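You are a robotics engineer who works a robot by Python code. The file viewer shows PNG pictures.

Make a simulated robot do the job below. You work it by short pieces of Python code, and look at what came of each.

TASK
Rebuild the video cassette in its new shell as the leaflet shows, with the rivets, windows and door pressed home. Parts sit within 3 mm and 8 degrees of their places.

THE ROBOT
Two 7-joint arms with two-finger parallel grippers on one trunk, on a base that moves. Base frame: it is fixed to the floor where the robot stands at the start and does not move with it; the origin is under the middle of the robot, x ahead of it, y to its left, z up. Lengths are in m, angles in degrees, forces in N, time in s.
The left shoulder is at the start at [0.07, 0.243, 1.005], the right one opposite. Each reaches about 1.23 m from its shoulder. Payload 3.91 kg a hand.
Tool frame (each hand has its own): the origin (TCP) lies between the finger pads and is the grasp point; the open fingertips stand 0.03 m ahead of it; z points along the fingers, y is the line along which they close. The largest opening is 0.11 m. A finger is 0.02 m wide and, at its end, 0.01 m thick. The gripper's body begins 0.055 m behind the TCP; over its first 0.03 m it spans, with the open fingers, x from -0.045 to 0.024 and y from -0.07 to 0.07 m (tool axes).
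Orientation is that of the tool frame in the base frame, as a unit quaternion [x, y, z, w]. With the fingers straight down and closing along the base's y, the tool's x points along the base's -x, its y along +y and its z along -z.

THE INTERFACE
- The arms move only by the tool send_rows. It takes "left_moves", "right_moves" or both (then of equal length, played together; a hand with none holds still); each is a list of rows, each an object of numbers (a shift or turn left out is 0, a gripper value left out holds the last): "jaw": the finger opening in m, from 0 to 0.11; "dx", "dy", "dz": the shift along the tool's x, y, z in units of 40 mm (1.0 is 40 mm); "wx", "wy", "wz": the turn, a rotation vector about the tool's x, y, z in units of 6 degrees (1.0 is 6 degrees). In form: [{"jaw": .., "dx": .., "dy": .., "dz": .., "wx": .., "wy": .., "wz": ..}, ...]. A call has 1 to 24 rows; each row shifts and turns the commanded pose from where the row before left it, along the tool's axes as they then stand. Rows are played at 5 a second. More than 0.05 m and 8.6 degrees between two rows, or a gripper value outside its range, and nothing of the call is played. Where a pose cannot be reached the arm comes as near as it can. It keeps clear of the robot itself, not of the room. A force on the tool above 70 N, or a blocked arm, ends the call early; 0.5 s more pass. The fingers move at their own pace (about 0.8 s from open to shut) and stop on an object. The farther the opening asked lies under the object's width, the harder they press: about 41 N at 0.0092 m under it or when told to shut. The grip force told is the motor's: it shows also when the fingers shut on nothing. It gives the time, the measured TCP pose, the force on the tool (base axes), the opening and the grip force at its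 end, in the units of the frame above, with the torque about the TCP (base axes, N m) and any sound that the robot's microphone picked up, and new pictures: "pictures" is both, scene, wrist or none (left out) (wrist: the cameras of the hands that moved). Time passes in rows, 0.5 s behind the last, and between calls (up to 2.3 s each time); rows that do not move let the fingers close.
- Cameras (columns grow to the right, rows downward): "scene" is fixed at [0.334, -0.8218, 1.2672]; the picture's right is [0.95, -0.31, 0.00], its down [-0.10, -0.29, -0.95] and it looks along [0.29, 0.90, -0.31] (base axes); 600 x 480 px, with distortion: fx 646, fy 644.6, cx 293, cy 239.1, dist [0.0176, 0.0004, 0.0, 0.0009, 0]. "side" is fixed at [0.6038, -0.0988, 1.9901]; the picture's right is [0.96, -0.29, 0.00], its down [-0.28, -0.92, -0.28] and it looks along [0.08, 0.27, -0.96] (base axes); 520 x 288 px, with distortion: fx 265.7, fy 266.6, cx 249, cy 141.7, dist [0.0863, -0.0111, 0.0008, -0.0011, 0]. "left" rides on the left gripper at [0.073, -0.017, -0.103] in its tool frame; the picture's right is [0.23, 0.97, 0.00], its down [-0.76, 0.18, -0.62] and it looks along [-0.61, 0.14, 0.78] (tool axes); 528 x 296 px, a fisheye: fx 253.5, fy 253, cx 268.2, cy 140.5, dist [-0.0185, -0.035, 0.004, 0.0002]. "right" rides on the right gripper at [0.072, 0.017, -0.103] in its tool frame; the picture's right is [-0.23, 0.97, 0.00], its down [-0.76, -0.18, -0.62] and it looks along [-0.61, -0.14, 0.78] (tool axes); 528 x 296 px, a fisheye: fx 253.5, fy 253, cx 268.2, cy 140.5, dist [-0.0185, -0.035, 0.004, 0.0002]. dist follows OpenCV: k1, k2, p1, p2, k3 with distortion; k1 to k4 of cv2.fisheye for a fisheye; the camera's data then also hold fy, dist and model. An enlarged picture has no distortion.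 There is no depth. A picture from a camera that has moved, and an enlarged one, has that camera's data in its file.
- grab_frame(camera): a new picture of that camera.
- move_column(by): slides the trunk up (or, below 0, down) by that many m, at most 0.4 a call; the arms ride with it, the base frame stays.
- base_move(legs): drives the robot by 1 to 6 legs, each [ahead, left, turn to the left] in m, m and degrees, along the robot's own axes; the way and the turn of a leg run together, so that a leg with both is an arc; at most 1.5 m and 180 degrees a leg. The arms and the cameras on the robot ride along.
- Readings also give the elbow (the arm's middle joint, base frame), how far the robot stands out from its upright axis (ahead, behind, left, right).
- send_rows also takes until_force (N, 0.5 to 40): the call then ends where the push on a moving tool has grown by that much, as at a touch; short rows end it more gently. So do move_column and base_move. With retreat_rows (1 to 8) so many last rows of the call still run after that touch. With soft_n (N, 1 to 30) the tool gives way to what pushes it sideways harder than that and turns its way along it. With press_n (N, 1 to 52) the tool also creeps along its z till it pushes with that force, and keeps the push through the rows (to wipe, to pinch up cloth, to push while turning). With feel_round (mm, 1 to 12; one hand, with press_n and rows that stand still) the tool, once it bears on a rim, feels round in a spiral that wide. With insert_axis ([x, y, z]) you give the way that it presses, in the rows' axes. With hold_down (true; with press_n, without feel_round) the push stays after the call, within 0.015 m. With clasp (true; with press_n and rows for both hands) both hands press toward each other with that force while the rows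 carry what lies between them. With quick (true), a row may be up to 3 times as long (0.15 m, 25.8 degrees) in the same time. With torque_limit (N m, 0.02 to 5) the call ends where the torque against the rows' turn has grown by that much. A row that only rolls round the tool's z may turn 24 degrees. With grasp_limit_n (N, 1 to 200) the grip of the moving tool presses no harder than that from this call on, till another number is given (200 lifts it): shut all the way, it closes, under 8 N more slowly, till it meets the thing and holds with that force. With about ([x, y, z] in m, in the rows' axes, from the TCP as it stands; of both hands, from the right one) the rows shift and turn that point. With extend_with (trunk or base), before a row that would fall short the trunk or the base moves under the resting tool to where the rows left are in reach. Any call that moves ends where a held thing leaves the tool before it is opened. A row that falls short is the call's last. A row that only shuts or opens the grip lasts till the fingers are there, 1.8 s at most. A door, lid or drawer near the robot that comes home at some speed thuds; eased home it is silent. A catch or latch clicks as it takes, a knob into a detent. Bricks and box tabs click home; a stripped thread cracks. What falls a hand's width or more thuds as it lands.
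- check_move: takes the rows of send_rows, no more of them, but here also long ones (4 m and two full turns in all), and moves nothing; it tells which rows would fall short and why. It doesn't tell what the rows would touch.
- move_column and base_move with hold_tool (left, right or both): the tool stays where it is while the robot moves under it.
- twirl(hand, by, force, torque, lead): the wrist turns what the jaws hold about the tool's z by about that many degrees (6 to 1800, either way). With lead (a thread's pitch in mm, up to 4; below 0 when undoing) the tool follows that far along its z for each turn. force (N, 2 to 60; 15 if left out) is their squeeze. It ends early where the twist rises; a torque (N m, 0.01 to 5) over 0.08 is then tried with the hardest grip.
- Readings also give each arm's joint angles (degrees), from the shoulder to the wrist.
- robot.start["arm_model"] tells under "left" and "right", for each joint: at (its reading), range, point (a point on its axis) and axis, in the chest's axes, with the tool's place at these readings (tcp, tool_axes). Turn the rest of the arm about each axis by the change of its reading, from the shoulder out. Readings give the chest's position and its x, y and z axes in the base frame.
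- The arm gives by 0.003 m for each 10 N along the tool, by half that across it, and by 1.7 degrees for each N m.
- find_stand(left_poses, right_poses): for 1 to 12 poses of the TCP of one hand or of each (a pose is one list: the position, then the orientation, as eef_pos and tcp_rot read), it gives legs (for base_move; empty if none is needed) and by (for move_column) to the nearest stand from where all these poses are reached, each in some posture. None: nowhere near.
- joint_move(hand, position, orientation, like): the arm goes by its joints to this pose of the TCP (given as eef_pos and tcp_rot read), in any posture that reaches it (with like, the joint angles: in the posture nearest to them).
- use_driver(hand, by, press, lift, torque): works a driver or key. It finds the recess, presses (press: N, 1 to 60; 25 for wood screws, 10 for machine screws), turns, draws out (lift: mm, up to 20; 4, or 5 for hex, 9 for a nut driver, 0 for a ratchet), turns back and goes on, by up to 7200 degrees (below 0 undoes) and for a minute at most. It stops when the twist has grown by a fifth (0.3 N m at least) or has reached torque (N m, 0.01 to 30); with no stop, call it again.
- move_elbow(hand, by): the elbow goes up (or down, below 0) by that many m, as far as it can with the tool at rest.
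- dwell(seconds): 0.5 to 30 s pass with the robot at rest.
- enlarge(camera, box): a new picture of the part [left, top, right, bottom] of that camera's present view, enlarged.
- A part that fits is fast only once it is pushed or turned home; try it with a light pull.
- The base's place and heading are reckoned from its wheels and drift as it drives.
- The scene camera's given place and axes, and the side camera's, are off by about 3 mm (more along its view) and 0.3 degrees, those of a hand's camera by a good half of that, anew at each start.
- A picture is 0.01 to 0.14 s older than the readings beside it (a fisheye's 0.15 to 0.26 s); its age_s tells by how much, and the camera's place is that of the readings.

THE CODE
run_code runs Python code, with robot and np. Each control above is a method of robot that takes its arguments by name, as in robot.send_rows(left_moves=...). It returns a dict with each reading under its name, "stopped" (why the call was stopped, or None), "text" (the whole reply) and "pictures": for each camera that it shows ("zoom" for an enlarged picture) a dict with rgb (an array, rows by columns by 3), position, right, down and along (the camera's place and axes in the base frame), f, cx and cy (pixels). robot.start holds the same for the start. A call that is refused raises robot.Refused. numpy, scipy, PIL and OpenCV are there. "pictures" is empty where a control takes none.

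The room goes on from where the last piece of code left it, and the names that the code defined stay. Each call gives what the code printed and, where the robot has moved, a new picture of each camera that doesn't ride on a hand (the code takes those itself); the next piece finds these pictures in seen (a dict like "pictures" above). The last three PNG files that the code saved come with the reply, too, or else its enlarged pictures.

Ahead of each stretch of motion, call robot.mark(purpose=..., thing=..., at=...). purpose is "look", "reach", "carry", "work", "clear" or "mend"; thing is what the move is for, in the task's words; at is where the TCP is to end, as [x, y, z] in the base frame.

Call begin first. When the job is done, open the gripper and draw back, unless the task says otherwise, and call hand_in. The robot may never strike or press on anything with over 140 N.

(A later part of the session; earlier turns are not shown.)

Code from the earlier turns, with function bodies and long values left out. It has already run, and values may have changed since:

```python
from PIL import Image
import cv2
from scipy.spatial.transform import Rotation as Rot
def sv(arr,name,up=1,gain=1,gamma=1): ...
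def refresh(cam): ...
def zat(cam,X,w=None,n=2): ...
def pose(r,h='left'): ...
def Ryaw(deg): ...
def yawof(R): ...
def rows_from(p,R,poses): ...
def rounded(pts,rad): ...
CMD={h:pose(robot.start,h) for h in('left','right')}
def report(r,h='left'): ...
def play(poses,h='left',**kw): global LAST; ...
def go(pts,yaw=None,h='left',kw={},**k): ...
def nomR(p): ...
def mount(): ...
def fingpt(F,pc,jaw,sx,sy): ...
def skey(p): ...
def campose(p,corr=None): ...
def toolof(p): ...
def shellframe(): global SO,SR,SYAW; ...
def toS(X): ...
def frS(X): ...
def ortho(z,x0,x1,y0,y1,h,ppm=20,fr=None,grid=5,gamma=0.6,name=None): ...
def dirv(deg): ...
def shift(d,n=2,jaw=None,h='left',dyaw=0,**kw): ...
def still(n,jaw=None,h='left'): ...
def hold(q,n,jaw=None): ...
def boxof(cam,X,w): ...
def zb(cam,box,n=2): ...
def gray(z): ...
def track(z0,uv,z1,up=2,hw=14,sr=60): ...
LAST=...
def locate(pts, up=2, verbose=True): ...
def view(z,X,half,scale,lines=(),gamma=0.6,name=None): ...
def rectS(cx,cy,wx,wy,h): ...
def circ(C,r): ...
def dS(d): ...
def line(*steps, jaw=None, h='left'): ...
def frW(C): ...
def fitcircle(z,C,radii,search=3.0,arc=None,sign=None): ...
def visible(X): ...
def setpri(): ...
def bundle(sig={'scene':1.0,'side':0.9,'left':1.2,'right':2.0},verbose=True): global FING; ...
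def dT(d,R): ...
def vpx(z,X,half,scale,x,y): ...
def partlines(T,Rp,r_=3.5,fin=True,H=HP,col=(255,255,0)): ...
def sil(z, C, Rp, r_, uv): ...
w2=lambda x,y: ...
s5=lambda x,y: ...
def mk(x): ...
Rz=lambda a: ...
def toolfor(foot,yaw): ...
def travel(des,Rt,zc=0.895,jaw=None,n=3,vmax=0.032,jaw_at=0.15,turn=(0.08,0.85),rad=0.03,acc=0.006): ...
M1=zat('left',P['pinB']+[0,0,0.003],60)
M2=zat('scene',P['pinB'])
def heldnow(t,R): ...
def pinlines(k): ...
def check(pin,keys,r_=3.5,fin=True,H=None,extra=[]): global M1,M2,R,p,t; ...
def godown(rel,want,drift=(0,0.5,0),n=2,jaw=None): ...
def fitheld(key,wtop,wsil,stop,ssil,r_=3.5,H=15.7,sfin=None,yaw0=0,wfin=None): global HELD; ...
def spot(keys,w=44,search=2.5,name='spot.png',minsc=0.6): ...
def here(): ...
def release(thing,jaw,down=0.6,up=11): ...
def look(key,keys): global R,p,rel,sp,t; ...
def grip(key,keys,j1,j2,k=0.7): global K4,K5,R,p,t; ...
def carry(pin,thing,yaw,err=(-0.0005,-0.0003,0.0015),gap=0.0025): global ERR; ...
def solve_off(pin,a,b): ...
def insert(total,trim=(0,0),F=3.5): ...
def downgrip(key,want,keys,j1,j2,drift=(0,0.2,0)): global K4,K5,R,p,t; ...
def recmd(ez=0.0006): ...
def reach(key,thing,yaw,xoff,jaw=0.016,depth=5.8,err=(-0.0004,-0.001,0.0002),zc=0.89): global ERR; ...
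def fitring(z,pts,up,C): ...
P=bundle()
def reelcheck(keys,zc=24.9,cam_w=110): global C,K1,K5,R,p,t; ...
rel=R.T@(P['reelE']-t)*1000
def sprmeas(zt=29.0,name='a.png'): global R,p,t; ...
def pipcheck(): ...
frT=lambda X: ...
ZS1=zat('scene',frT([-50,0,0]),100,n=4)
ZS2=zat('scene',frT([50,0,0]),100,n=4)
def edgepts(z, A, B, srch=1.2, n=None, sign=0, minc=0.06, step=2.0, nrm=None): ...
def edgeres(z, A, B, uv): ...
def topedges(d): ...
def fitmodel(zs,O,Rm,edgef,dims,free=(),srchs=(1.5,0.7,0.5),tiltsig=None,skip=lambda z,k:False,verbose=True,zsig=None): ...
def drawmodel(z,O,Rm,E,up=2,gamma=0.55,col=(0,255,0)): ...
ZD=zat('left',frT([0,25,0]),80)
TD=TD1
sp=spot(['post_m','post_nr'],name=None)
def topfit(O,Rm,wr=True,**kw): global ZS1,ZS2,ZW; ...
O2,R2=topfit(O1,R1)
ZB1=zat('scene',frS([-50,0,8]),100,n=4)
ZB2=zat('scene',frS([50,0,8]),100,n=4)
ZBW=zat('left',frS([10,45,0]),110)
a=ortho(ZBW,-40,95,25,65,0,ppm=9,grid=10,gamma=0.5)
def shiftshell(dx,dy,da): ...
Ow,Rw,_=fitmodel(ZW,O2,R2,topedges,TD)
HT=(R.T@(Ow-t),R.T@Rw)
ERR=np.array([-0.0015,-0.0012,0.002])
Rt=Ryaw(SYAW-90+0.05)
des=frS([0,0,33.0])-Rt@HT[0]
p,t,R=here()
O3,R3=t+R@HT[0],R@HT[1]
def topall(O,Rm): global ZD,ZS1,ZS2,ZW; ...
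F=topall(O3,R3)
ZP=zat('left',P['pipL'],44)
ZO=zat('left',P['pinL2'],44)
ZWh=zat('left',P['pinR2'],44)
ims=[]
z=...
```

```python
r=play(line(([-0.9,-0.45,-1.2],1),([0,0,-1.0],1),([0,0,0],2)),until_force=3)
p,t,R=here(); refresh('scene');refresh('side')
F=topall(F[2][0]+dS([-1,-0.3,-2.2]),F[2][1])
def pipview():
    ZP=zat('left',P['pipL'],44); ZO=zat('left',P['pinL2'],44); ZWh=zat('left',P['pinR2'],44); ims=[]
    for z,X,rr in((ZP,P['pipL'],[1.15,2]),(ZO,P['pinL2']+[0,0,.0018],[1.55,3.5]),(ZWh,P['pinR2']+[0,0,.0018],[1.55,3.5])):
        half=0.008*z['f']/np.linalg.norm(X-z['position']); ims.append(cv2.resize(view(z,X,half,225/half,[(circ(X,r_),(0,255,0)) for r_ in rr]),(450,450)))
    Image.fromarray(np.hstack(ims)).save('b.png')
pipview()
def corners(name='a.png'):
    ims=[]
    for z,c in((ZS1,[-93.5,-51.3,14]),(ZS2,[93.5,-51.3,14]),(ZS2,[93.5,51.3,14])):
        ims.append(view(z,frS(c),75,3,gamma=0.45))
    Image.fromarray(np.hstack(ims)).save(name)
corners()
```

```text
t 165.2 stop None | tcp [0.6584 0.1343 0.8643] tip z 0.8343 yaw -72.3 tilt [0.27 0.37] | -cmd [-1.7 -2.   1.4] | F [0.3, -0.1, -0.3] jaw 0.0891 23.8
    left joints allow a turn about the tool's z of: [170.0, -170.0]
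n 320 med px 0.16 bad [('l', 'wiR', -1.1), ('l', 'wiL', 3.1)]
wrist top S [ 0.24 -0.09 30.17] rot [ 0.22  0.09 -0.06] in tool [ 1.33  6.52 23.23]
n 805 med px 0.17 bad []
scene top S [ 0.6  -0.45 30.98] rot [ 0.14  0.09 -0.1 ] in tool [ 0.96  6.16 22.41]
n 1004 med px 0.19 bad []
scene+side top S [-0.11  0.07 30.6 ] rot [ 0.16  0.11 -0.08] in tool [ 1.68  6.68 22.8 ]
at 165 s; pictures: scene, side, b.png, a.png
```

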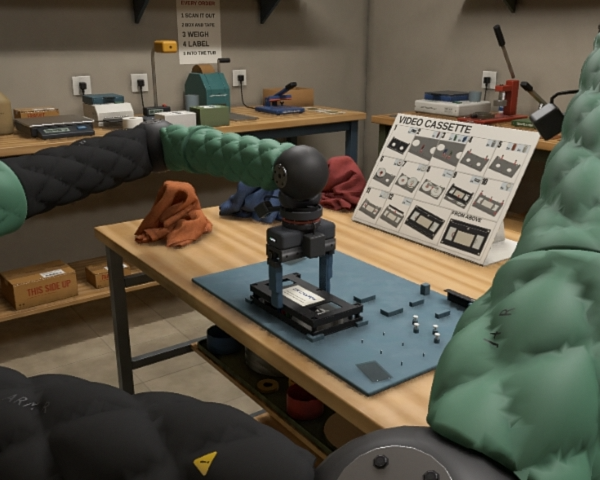

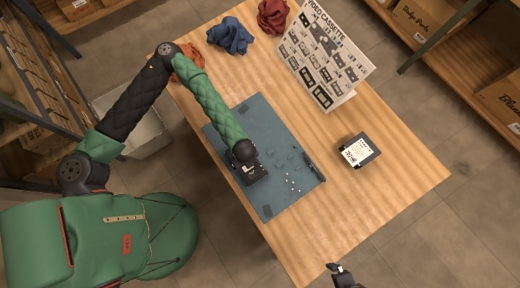

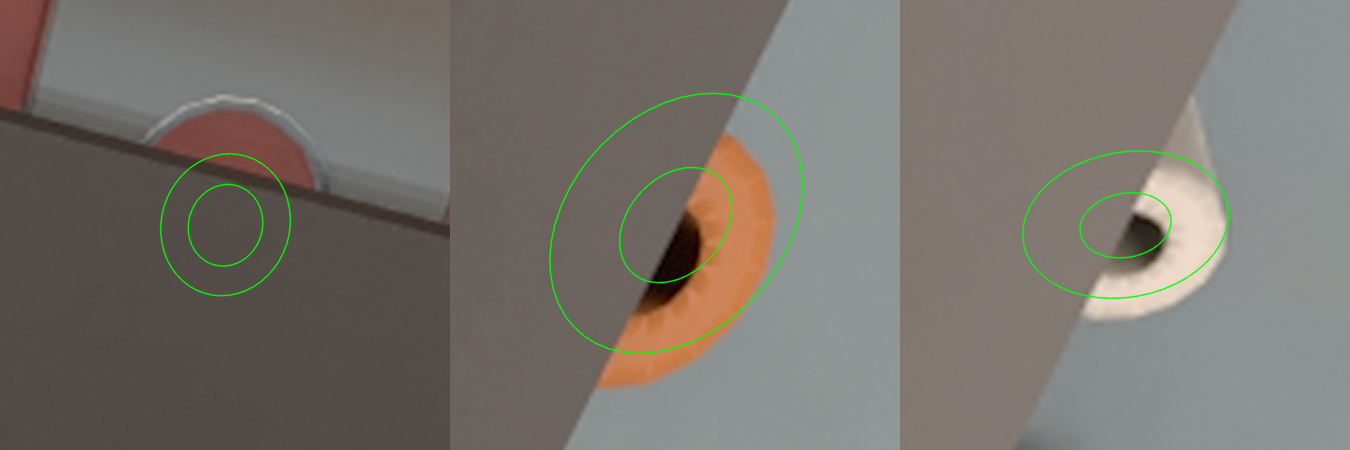

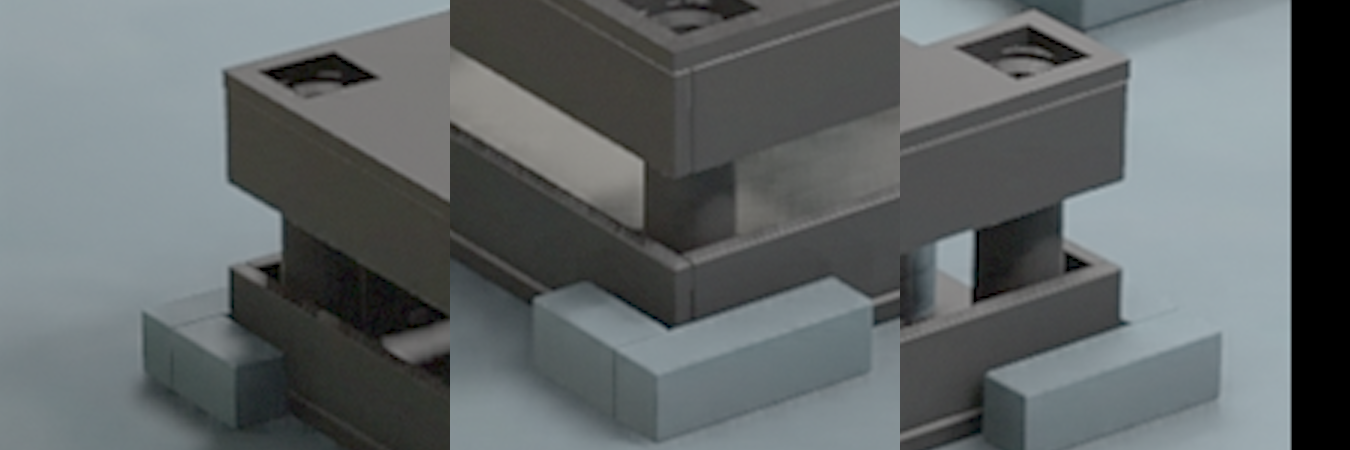

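```python
r=play(line(([0.1,-0.1,-1.0],1),([0,0,-1.0],1),([0,0,-6.0],4),([0,0,-2.4],3),([0,0,0],1)),until_force=5)
p,t,R=here(); refresh('scene');refresh('side')
F=topall(F[2][0]+[0,0,pose(LAST)[0][2]-0.8643],F[2][1]); corners()
```

```text
t 167.8 stop stopped in row 10 (left hand): the force on the tool changed by as much as was asked; the commanded pose now lies on the row's line, as far along as the tool got | tcp [0.6595 0.1348 0.8555] tip z 0.8255 yaw -72.3 tilt [0.11 0.35] | -cmd [-0.5 -1.4  3. ] | F [0.1, 0.9, 0.3] jaw 0.0891 22.8
    left joints allow a turn about the tool's z of: [170.0, -170.0]
    stopped in row 10 (left hand): the force on the tool changed by as much as was asked; the commanded pose now lies on the row's line, as far along as the tool got
n 285 med px 0.25 bad [('l', 'wiL', 3.4)]
wrist top S [ 0.38  1.01 21.08] rot [ 0.02  0.11 -0.02] in tool [ 1.34  6.51 23.23]
n 840 med px 0.1 bad []
scene top S [-0.16  1.16 22.01] rot [ 0.02  0.01 -0.08] in tool [ 1.88  6.66 22.3 ]
n 1049 med px 0.11 bad []
scene+side top S [-0.02  1.05 22.09] rot [ 0.01  0.01 -0.08] in tool [ 1.74  6.55 22.22]
at 168 s; pictures: scene, side, a.png
```

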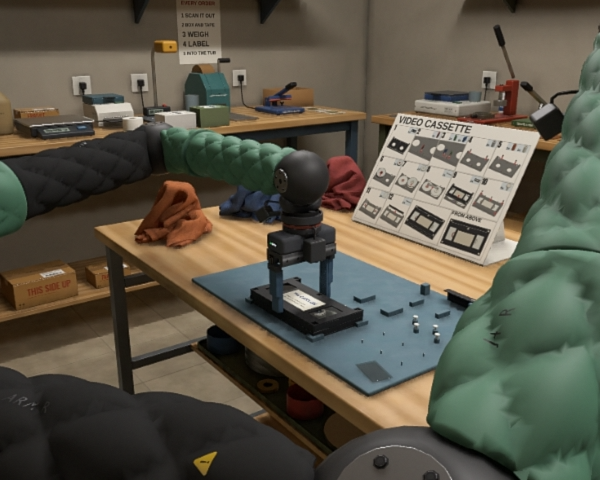

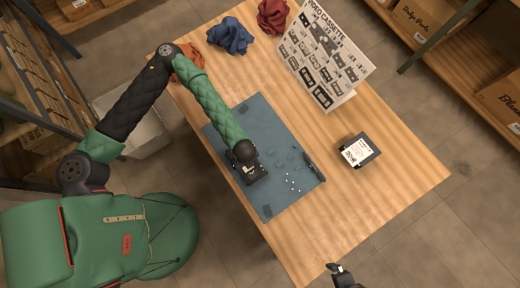

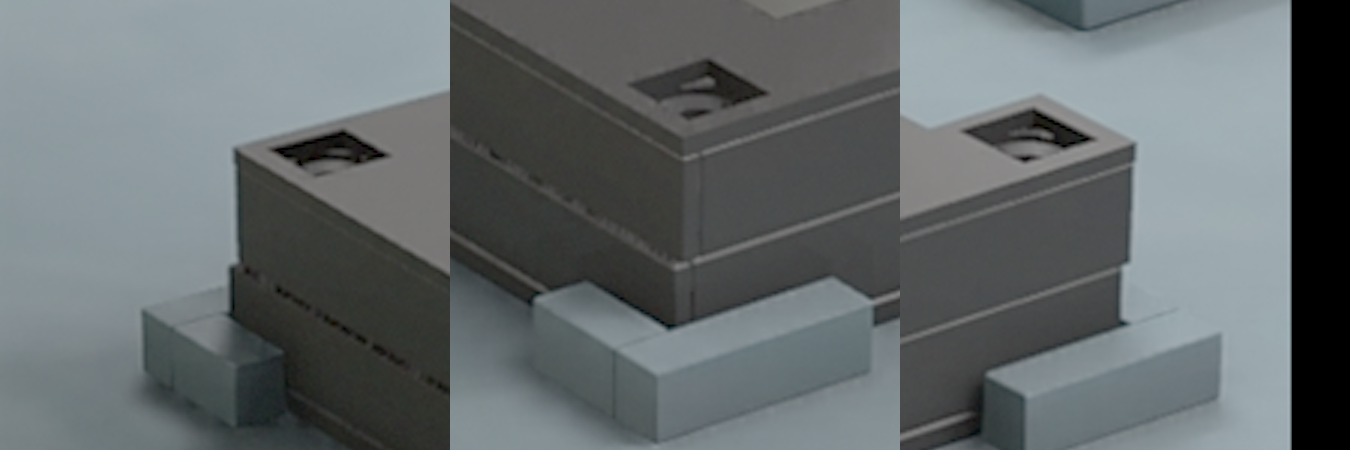

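```python
recmd(0.001)
robot.mark(purpose='carry',thing='top shell',at=list(pose(LAST)[0]+dS([0,-0.9,0])))
r=play(line(([0.0,-0.8,0.0],1),([0,0,0],2)))
p,t,R=here(); refresh('scene');refresh('side')
F=topall(F[2][0]+dS([0,-0.8,0]),F[2][1]); corners()
z=zat('left',frS([0,32,19.5]),44); sv(z['rgb'],'b.png',1.5,gamma=0.5)
```

```text
t 168.7 stop None | tcp [0.6587 0.1342 0.8559] tip z 0.8259 yaw -72.3 tilt [0.11 0.35] | -cmd [-0.6 -1.8  1.4] | F [-0.4, 0.0, 1.9] jaw 0.0891 23.7
    left joints allow a turn about the tool's z of: [170.0, -170.0]
n 288 med px 0.17 bad [('l', 'wiR', -1.2), ('l', 'wiL', 3.0)]
wrist top S [ 0.62  0.29 21.79] rot [ 0.01  0.03 -0.06] in tool [ 1.33  6.52 23.23]
n 832 med px 0.09 bad []
scene top S [ 0.76  0.08 22.19] rot [ 0.02  0.   -0.11] in tool [ 1.19  6.31 22.83]
n 1025 med px 0.11 bad []
scene+side top S [ 0.61  0.2  22.11] rot [ 0.02  0.01 -0.1 ] in tool [ 1.33  6.43 22.91]
at 169 s; pictures: scene, side, a.png, b.png
```

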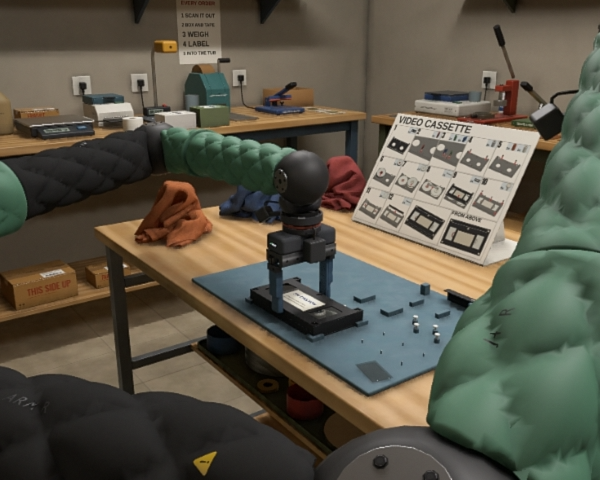

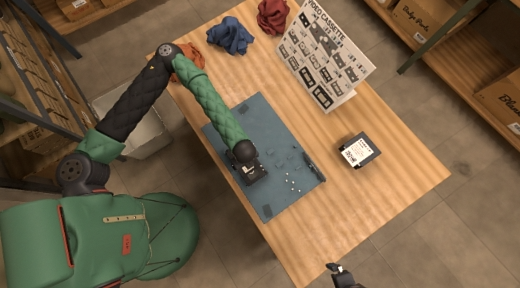

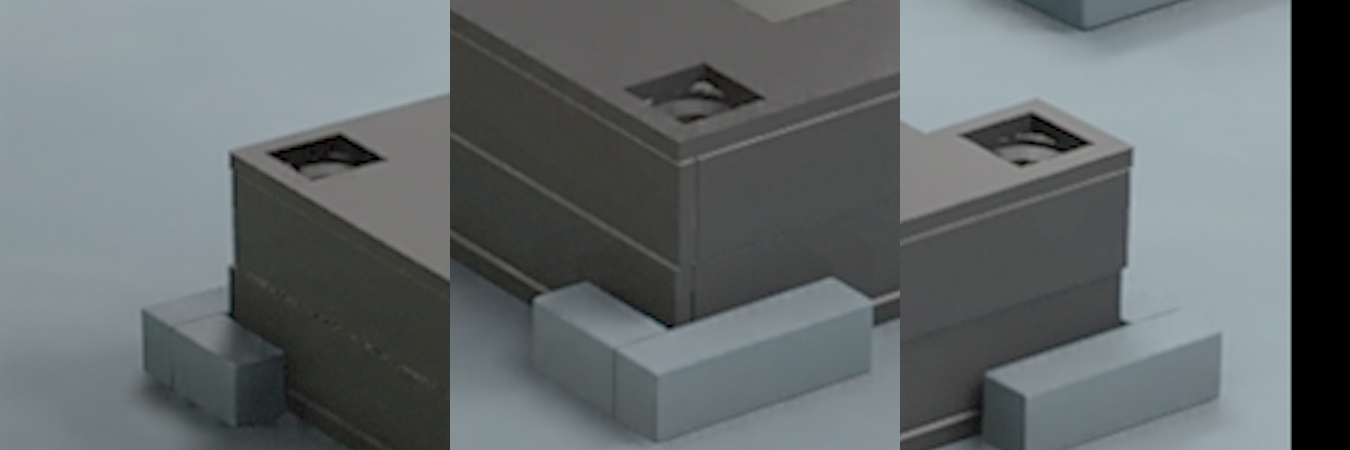

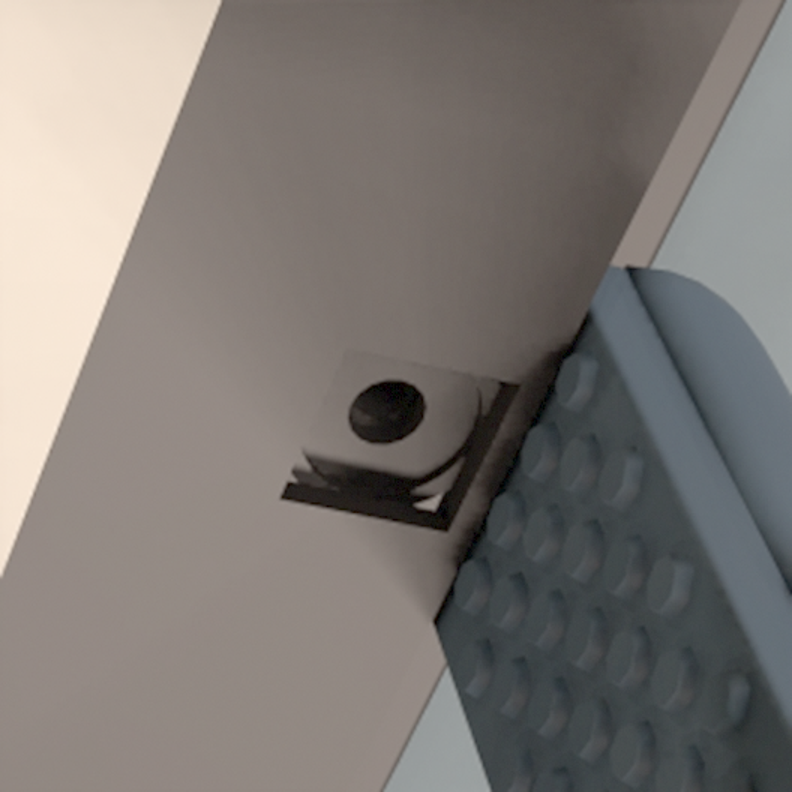

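```python
r=play(line(([-0.6,-0.15,0.0],1),([0,0,0],2)))
p,t,R=here(); refresh('scene');refresh('side')
F=topall(F[2][0]+dS([-0.5,-0.1,0]),F[2][1]); corners()
z=zat('left',frS([0,32,19.5]),44); sv(z['rgb'],'b.png',1.5,gamma=0.4)
```

```text
t 169.3 stop None | tcp [0.6587 0.1341 0.8559] tip z 0.8259 yaw -72.3 tilt [0.11 0.35] | -cmd [-0.3 -2.4  1.4] | F [-1.2, 0.1, 1.4] jaw 0.0891 23.1
    left joints allow a turn about the tool's z of: [170.0, -170.0]
n 284 med px 0.17 bad [('l', 'wiR', -1.1), ('l', 'wiL', 3.1)]
wrist top S [ 0.67  0.27 21.79] rot [-0.    0.03 -0.06] in tool [ 1.33  6.52 23.23]
n 835 med px 0.1 bad []
scene top S [ 0.79  0.08 22.19] rot [ 0.01  0.   -0.1 ] in tool [ 1.21  6.33 22.82]
n 1026 med px 0.11 bad [('s', 'wnL', 1.1)]
scene+side top S [ 0.61  0.22 22.1 ] rot [ 0.01  0.01 -0.1 ] in tool [ 1.4   6.46 22.92]
at 169 s; pictures: scene, side, a.png, b.png
```

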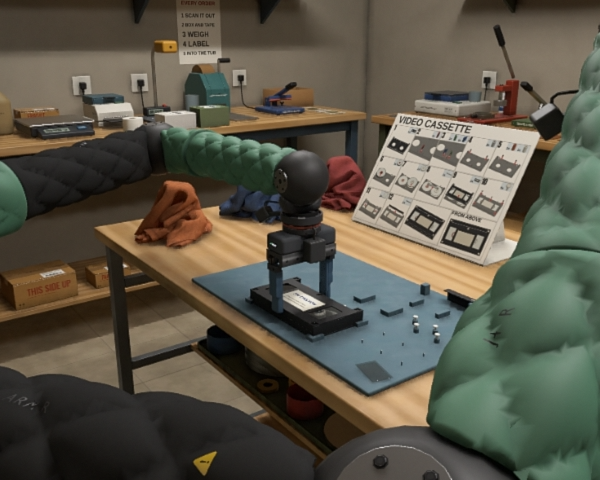

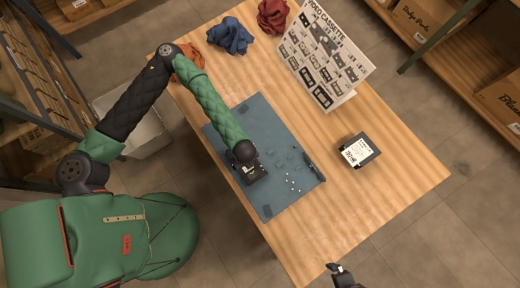

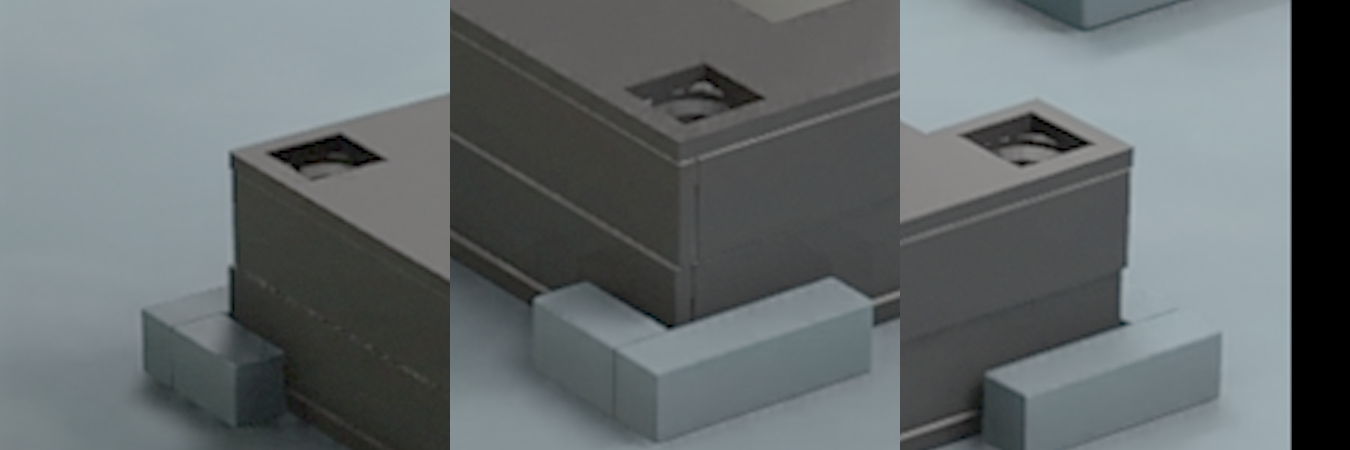

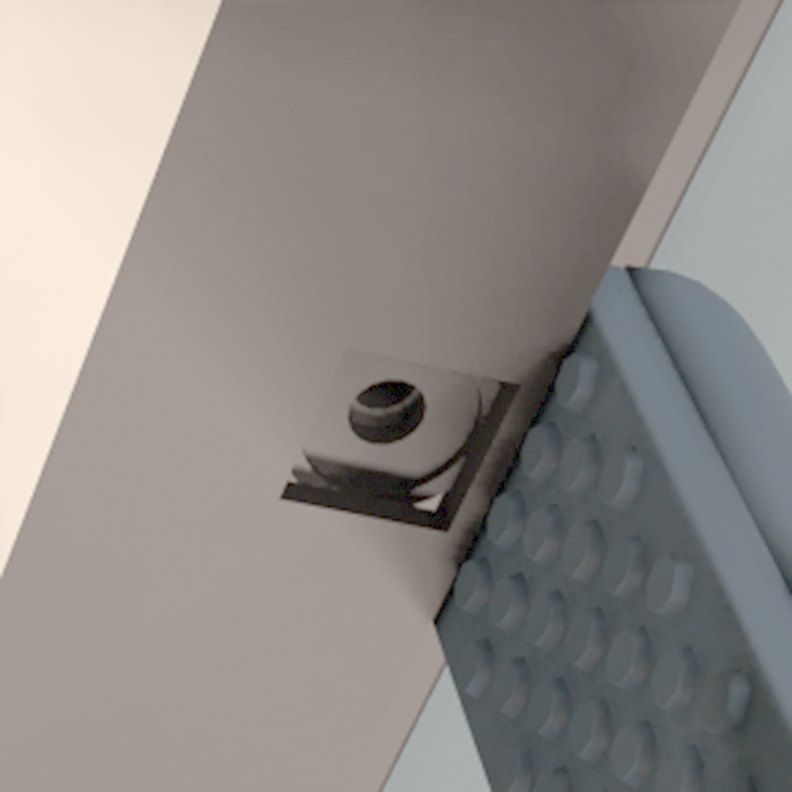

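```python
r=play(line(([-0.5,-0.05,0.15],1),([0,0,0],2)))
p,t,R=here(); refresh('scene');refresh('side')
F=topall(F[2][0]+dS([-0.3,-0.1,0]),F[2][1]); corners()
z=zat('left',frS([0,32,19.5]),44); sv(z['rgb'],'b.png',1.5,gamma=0.4)
```

```text
t 170.0 stop None | tcp [0.6599 0.134  0.8556] tip z 0.8256 yaw -72.3 tilt [0.11 0.35] | -cmd [ 1.1 -3.   1. ] | F [-0.7, -0.2, 1.0] jaw 0.0891 23.5
    left joints allow a turn about the tool's z of: [170.0, -170.0]
n 281 med px 0.25 bad [('l', 'wiR', -1.1), ('l', 'wiL', 3.3)]
wrist top S [ 0.71  1.   21.66] rot [-0.03  0.05 -0.04] in tool [ 1.33  6.52 23.23]
n 840 med px 0.09 bad []
scene top S [-0.17 -0.29 22.2 ] rot [ 0.04  0.   -0.07] in tool [ 2.22  5.23 22.68]
n 1071 med px 0.11 bad []
scene+side top S [-0.33 -0.17 22.11] rot [ 0.04  0.01 -0.06] in tool [ 2.38  5.35 22.77]
at 170 s; pictures: scene, side, a.png, b.png
```

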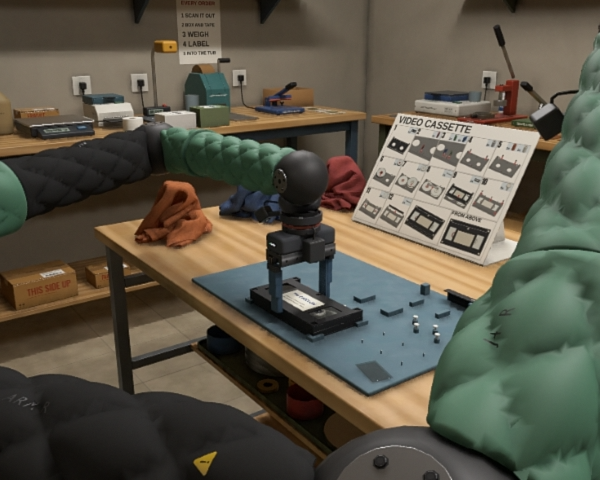

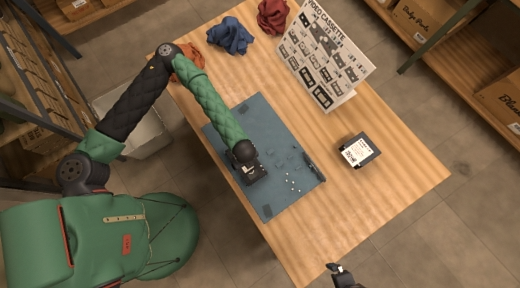

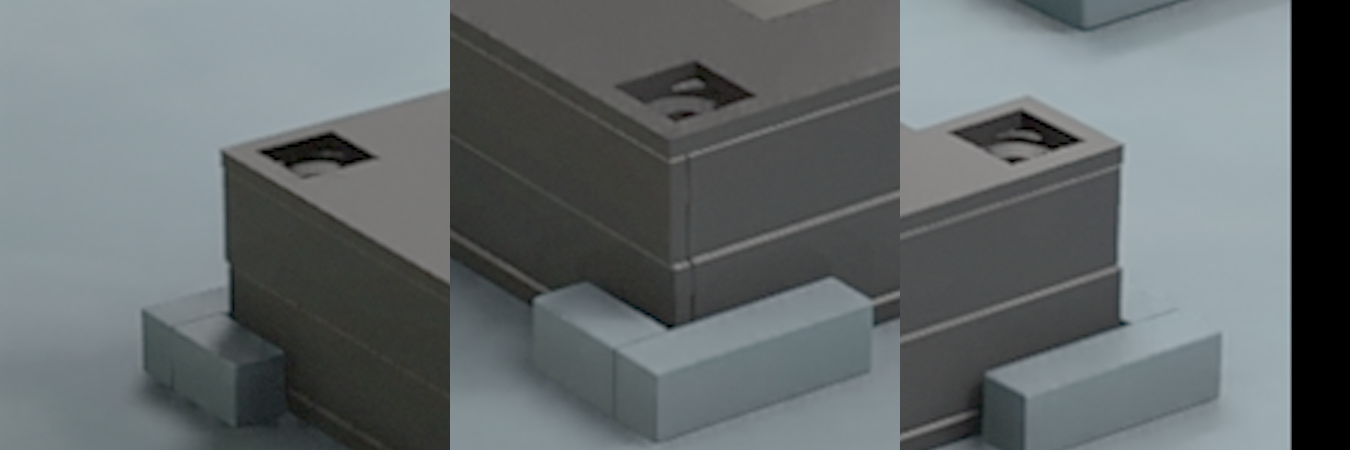

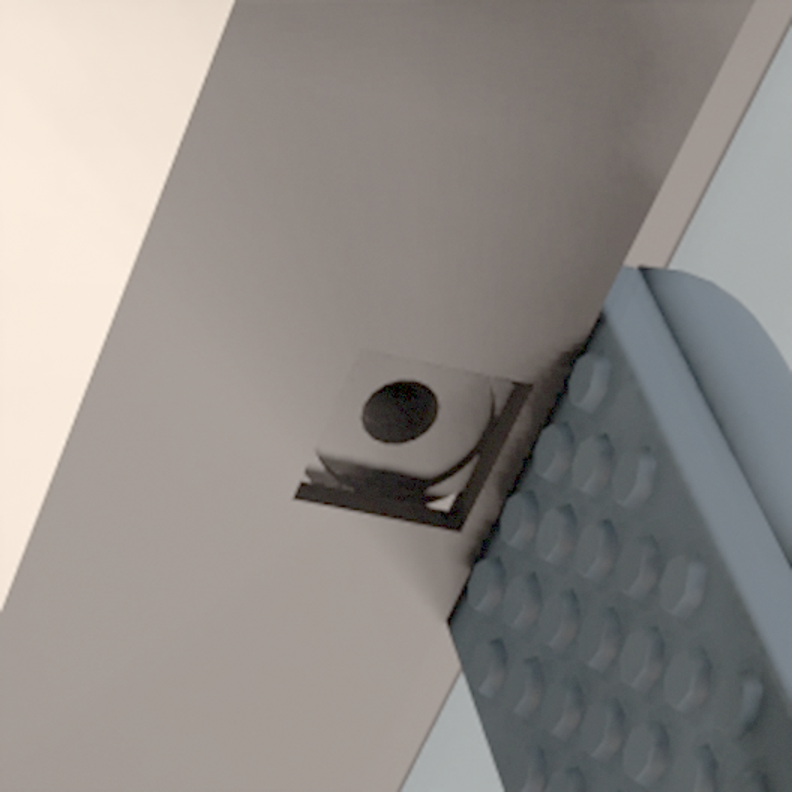

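```python
TOP=(F[2][0].copy(),F[2][1].copy())
robot.mark(purpose='clear',thing='top shell',at=list(CMD['left'][0]+[0,0,0.02]))
r=play(line(([0,0,0],2,0.099),([0,0,4],1),([0,0,9],1)),grasp_limit_n=200)
RY=-40.
r=reach('riv2','rivet',RY,4.0,jaw=0.016,depth=3.8,err=(-0.0008,-0.0012,0.001),zc=0.885)
look('riv2',['riv1','riv3','riv4','riv5'])
refresh('scene');refresh('side')
def topnow(O=None,Rm=None):
    global ZS1,ZS2,ZD,TOP
    O=TOP[0] if O is None else O; Rm=TOP[1] if Rm is None else Rm
    fr=lambda X:O+np.array(X,float)@Rm.T/1000
    ZS1=zat('scene',fr([-50,0,-5]),100,n=4); ZS2=zat('scene',fr([50,0,-5]),100,n=4); ZD=zat('side',fr([0,0,0]),84,n=6)
    O,Rm,_=fitmodel([ZS1,ZS2,ZD],O,Rm,topedges,TD,srchs=(1.2,0.6,0.5),zsig=0.05,tiltsig=0.03)
    print('top S',toS(O).round(2),'rot',np.degrees(Rot.from_matrix(SR.T@Rm).as_rotvec()).round(2)); TOP=(O,Rm)
topnow(); Image.fromarray(drawmodel(ZD,*TOP,{},up=2.5)).save('a.png'); corners('b.png')
```

```text
t 171.6 stop None | tcp [0.6589 0.1344 0.8671] tip z 0.8371 yaw -72.3 tilt [0.27 0.37] | -cmd [ 0.1 -2.6 -0.6] | F [0.7, -0.8, 0.2] jaw 0.099 0.1
    left joints allow a turn about the tool's z of: [170.0, -170.0]
t 174.7 stop None | tcp [0.8151 0.0065 0.8571] tip z 0.8271 yaw -40.0 tilt [-0.07  0.15] | -cmd [ 0.7 -0.8  1.2] | F [-0.2, 0.6, -0.9] jaw 0.0162 0.0
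    left joints allow a turn about the tool's z of: [190.0, -140.0]
riv2 [0.8 0.2] 0.23 REJ; riv1 [0.7 0.1] 0.27; riv3 [0.7 0.1] 0.27; riv4 [0.9 0.1] 0.12 REJ; riv5 [1. 0.] 0.07 REJ
located: shift [-1.2 -0.2  0.5] [-0.05  0.05  0.01] px [ 0.2  0.1 -0.3 -0.2] tool S [170.5  103.05  45.64] yaw -40.03 -cmd [ 0.5 -0.9  0.7] -read [-0.2 -0.2 -0.6]
in tool [ 4.7  -1.08 34.46]
n 1332 med px 0.11 bad [('s', 'notch', 1.8)]
top S [ 0.01 -0.32 22.14] rot [ 0.01  0.   -0.05]
at 175 s; pictures: scene, side, spot.png, a.png, b.png
```

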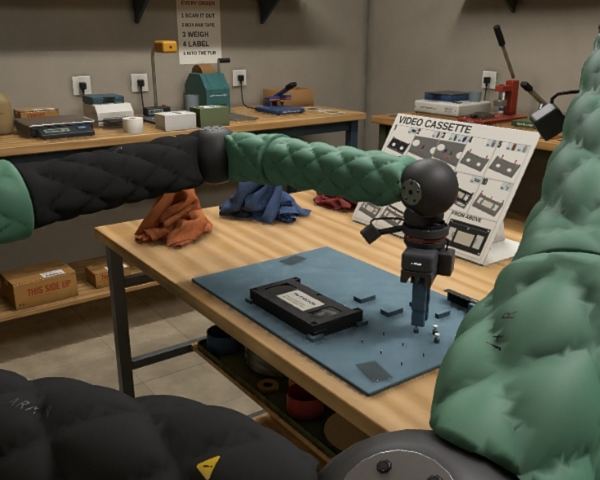

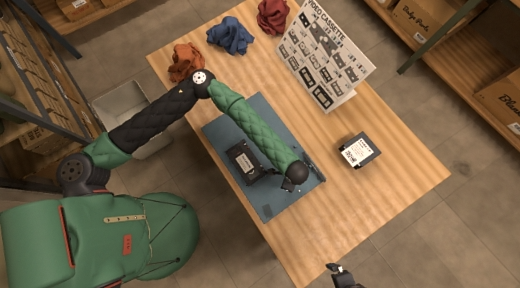

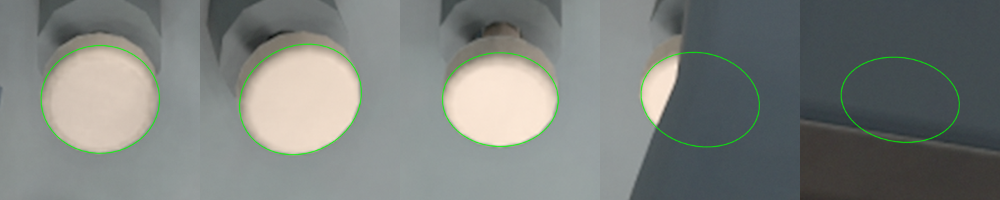

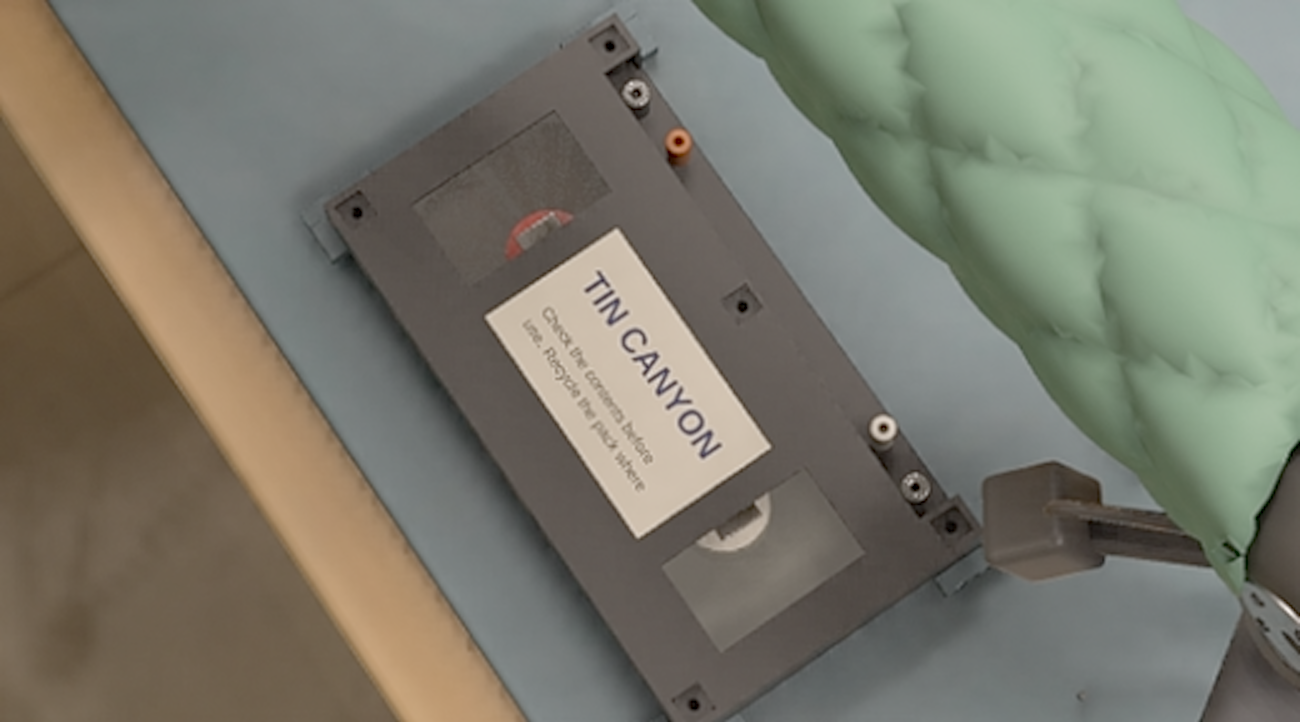

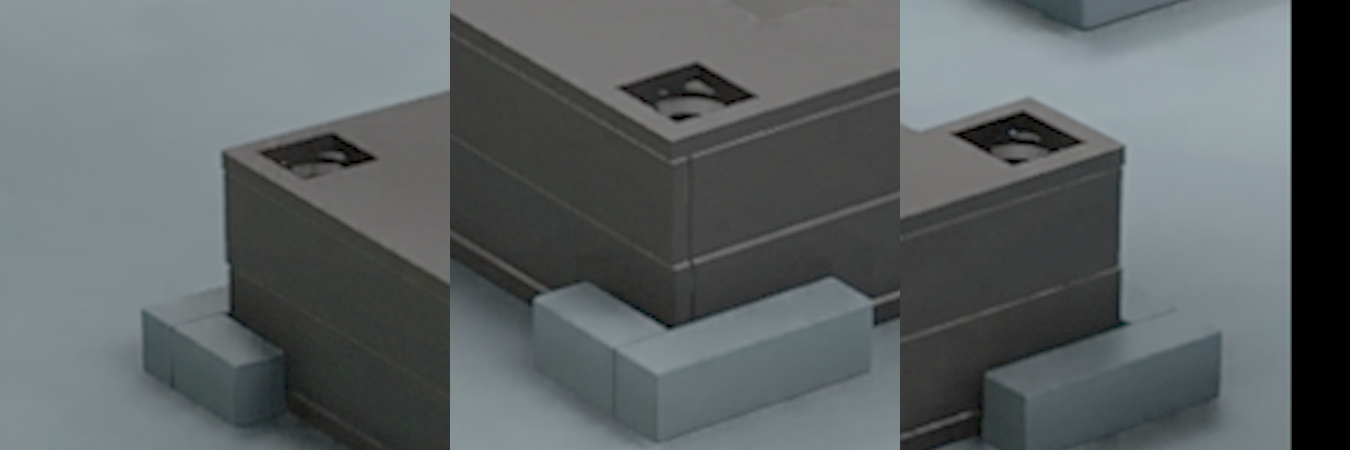

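```python
r=godown(rel,(4.0,0,26.3),drift=(0,0.2,0),jaw=0.013)
def rlook(key,keys):
    global p,t,R,rel,sp
    p,t,R=here(); sp=spot([key]+keys,minsc=0.5); t,R=locate(sp); rel=R.T@(P[key]-t)*1000; print('in tool',rel.round(2))
    z=zat('scene',P[key],96); z2=zat('left',P[key],56)
    Image.fromarray(np.hstack([view(z,P[key],90,3),view(z2,P[key],200,1.35)])).save('a.png')
rlook('riv2',['riv1','riv3'])
```

```text
t 176.0 stop None | tcp [0.8134 0.0053 0.8491] tip z 0.8191 yaw -40.0 tilt [-0.03  0.25] | -cmd [ 0.2 -1.4  1.4] | F [-0.3, 1.1, -1.2] jaw 0.0129 0.1
    left joints allow a turn about the tool's z of: [190.0, -140.0]
riv2 [-0.9 -0.2] 0.23; riv1 [-0.2 -0.6] 0.27; riv3 [-0.1 -0.5] 0.26
located: shift [-0.5  0.3 -0.1] [0.01 0.06 0.06] px [-0.1  6.3  1.5 -3.5 -1.3 -3. ] tool S [171.02 102.61  38.09] yaw -39.91 -cmd [ 1.4 -1.   1.3] -read [ 1.2  0.4 -0.1]
in tool [ 4.91 -0.41 26.92]
at 176 s; pictures: scene, side, spot.png, a.png
```

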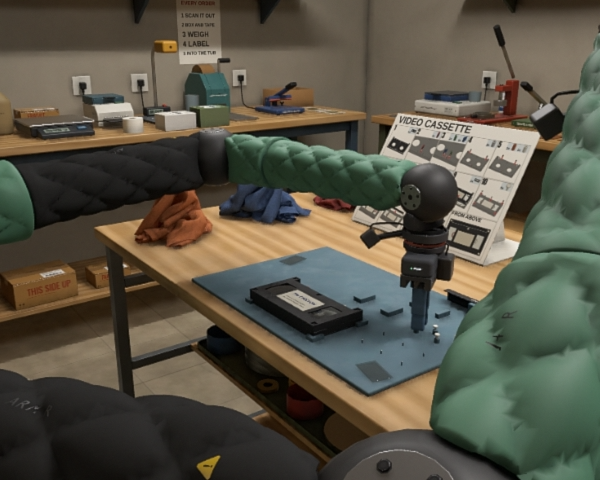

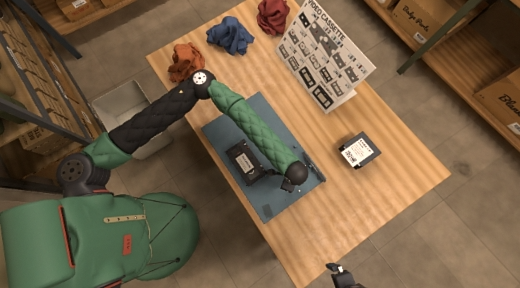

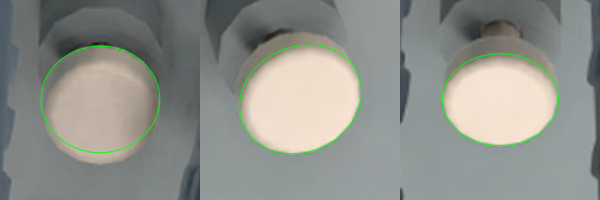

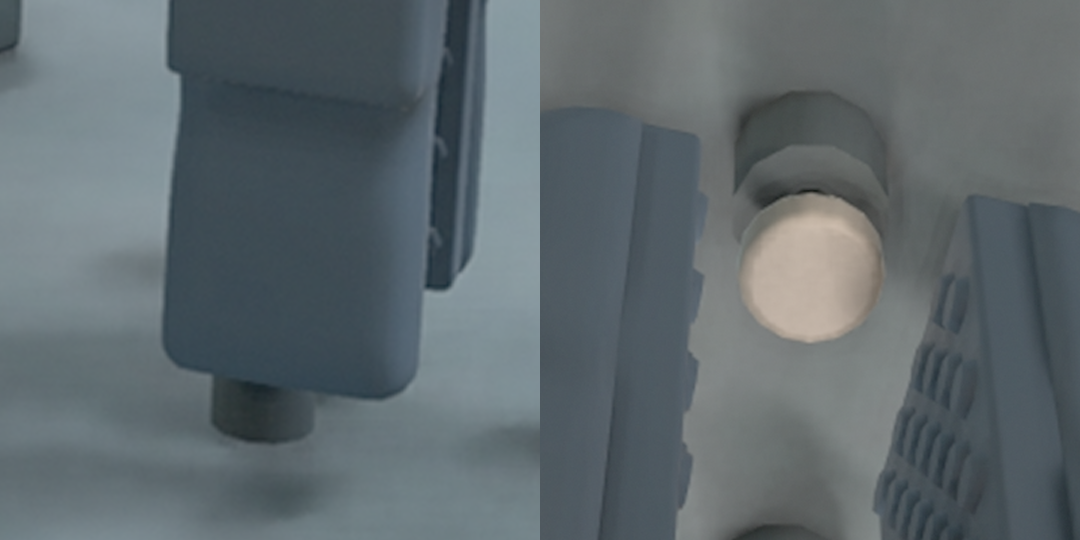

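```python
d=dT([0,-0.25,0],R); d[2]=-0.6
r=play(line((d,1,0.010),([0,0,0],2,0.003)),grasp_limit_n=20)
p,t,R=here(); sp=spot(['riv1','riv3'],minsc=0.5,name=None); t,R=locate(sp)
z=zat('scene',P['riv2'],96); z2=zat('left',P['riv2'],56)
Image.fromarray(np.hstack([view(z,P['riv2'],90,3),view(z2,P['riv2'],200,1.35)])).save('a.png')
```

```text
t 177.2 stop None | tcp [0.8133 0.0054 0.849 ] tip z 0.8190 yaw -40.1 tilt [0.33 0.24] | -cmd [ 0.3 -1.1  1.9] | F [-0.8, -0.7, -0.4] jaw 0.0069 14.7
    left joints allow a turn about the tool's z of: [190.0, -140.0]
riv1 [ 0.6 -0.6] 0.27; riv3 [ 0.8 -0.4] 0.19 REJ
located: shift [-1.7  1.3  0.4] [0.04 0.01 0.01] px [ 0.1 -0.2] tool S [170.84 101.62  37.58] yaw -40.13 -cmd [ 0.6 -0.9  1.4] -read [ 0.3  0.2 -0.5]
at 177 s; pictures: scene, side, a.png
```

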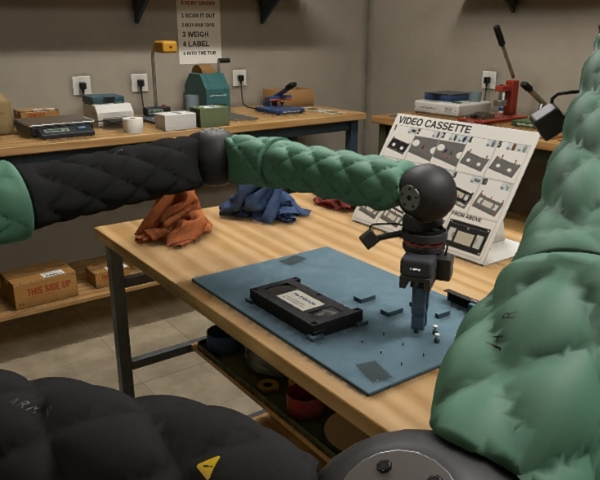

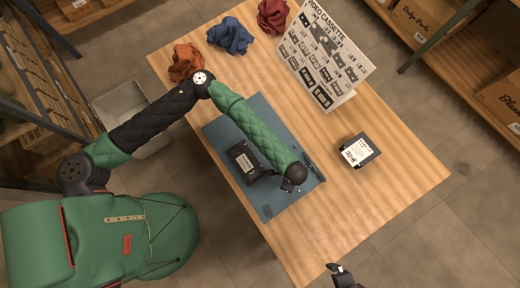

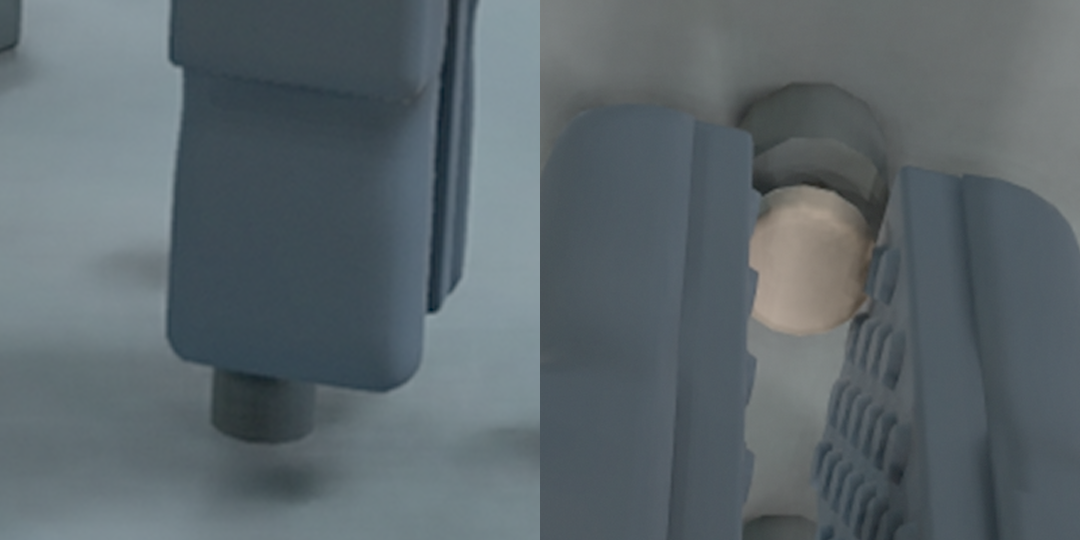

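```python
HOLE=dict(nl=(-86.4,-44.4),nr=(86.4,-44.4),fl=(-86.4,44.4),fr=(86.4,44.4),m=(0,32))
def holeW(k,dz=0): return TOP[0]+TOP[1]@np.array([*HOLE[k],dz])/1000
def rcarry(k,tip,err,gap=2.5):
    global ERR
    ERR=np.array(err); Rt=Ryaw(RY); des=holeW(k,gap)-Rt@np.array(tip)/1000
    robot.mark(purpose='carry',thing='rivet',at=list(des-[0,0,0.013]))
    return travel(des,Rt,zc=0.894,rad=0.02,vmax=0.028,acc=0.006)
r=rcarry('fr',(4.6,0,40.9),(0.0,-0.0012,0.0015))
def rpics(k):
    global p,t,R,M1,M2
    p,t,R=here(); refresh('scene')
    M1=zat('left',holeW(k,4),48,n=3); M2=zat('scene',holeW(k,4),96,n=6)
rpics('fr')
Image.fromarray(np.hstack([view(M1,holeW('fr',4),250,1.3,gamma=0.5),view(M2,holeW('fr',4),65,5,gamma=0.5)])).save('a.png'); sv(p['rgb'],'b.png',2,gamma=0.6)
```

```text
t 180.2 stop None | tcp [0.7368 0.0647 0.8763] tip z 0.8463 yaw -40.1 tilt [0.33 0.24] | -cmd [ 0.1 -2.1  1.3] | F [-0.4, 0.4, -0.6] jaw 0.0068 14.5
    left joints allow a turn about the tool's z of: [200.0, -140.0]
at 180 s; pictures: scene, side, a.png, b.png
```

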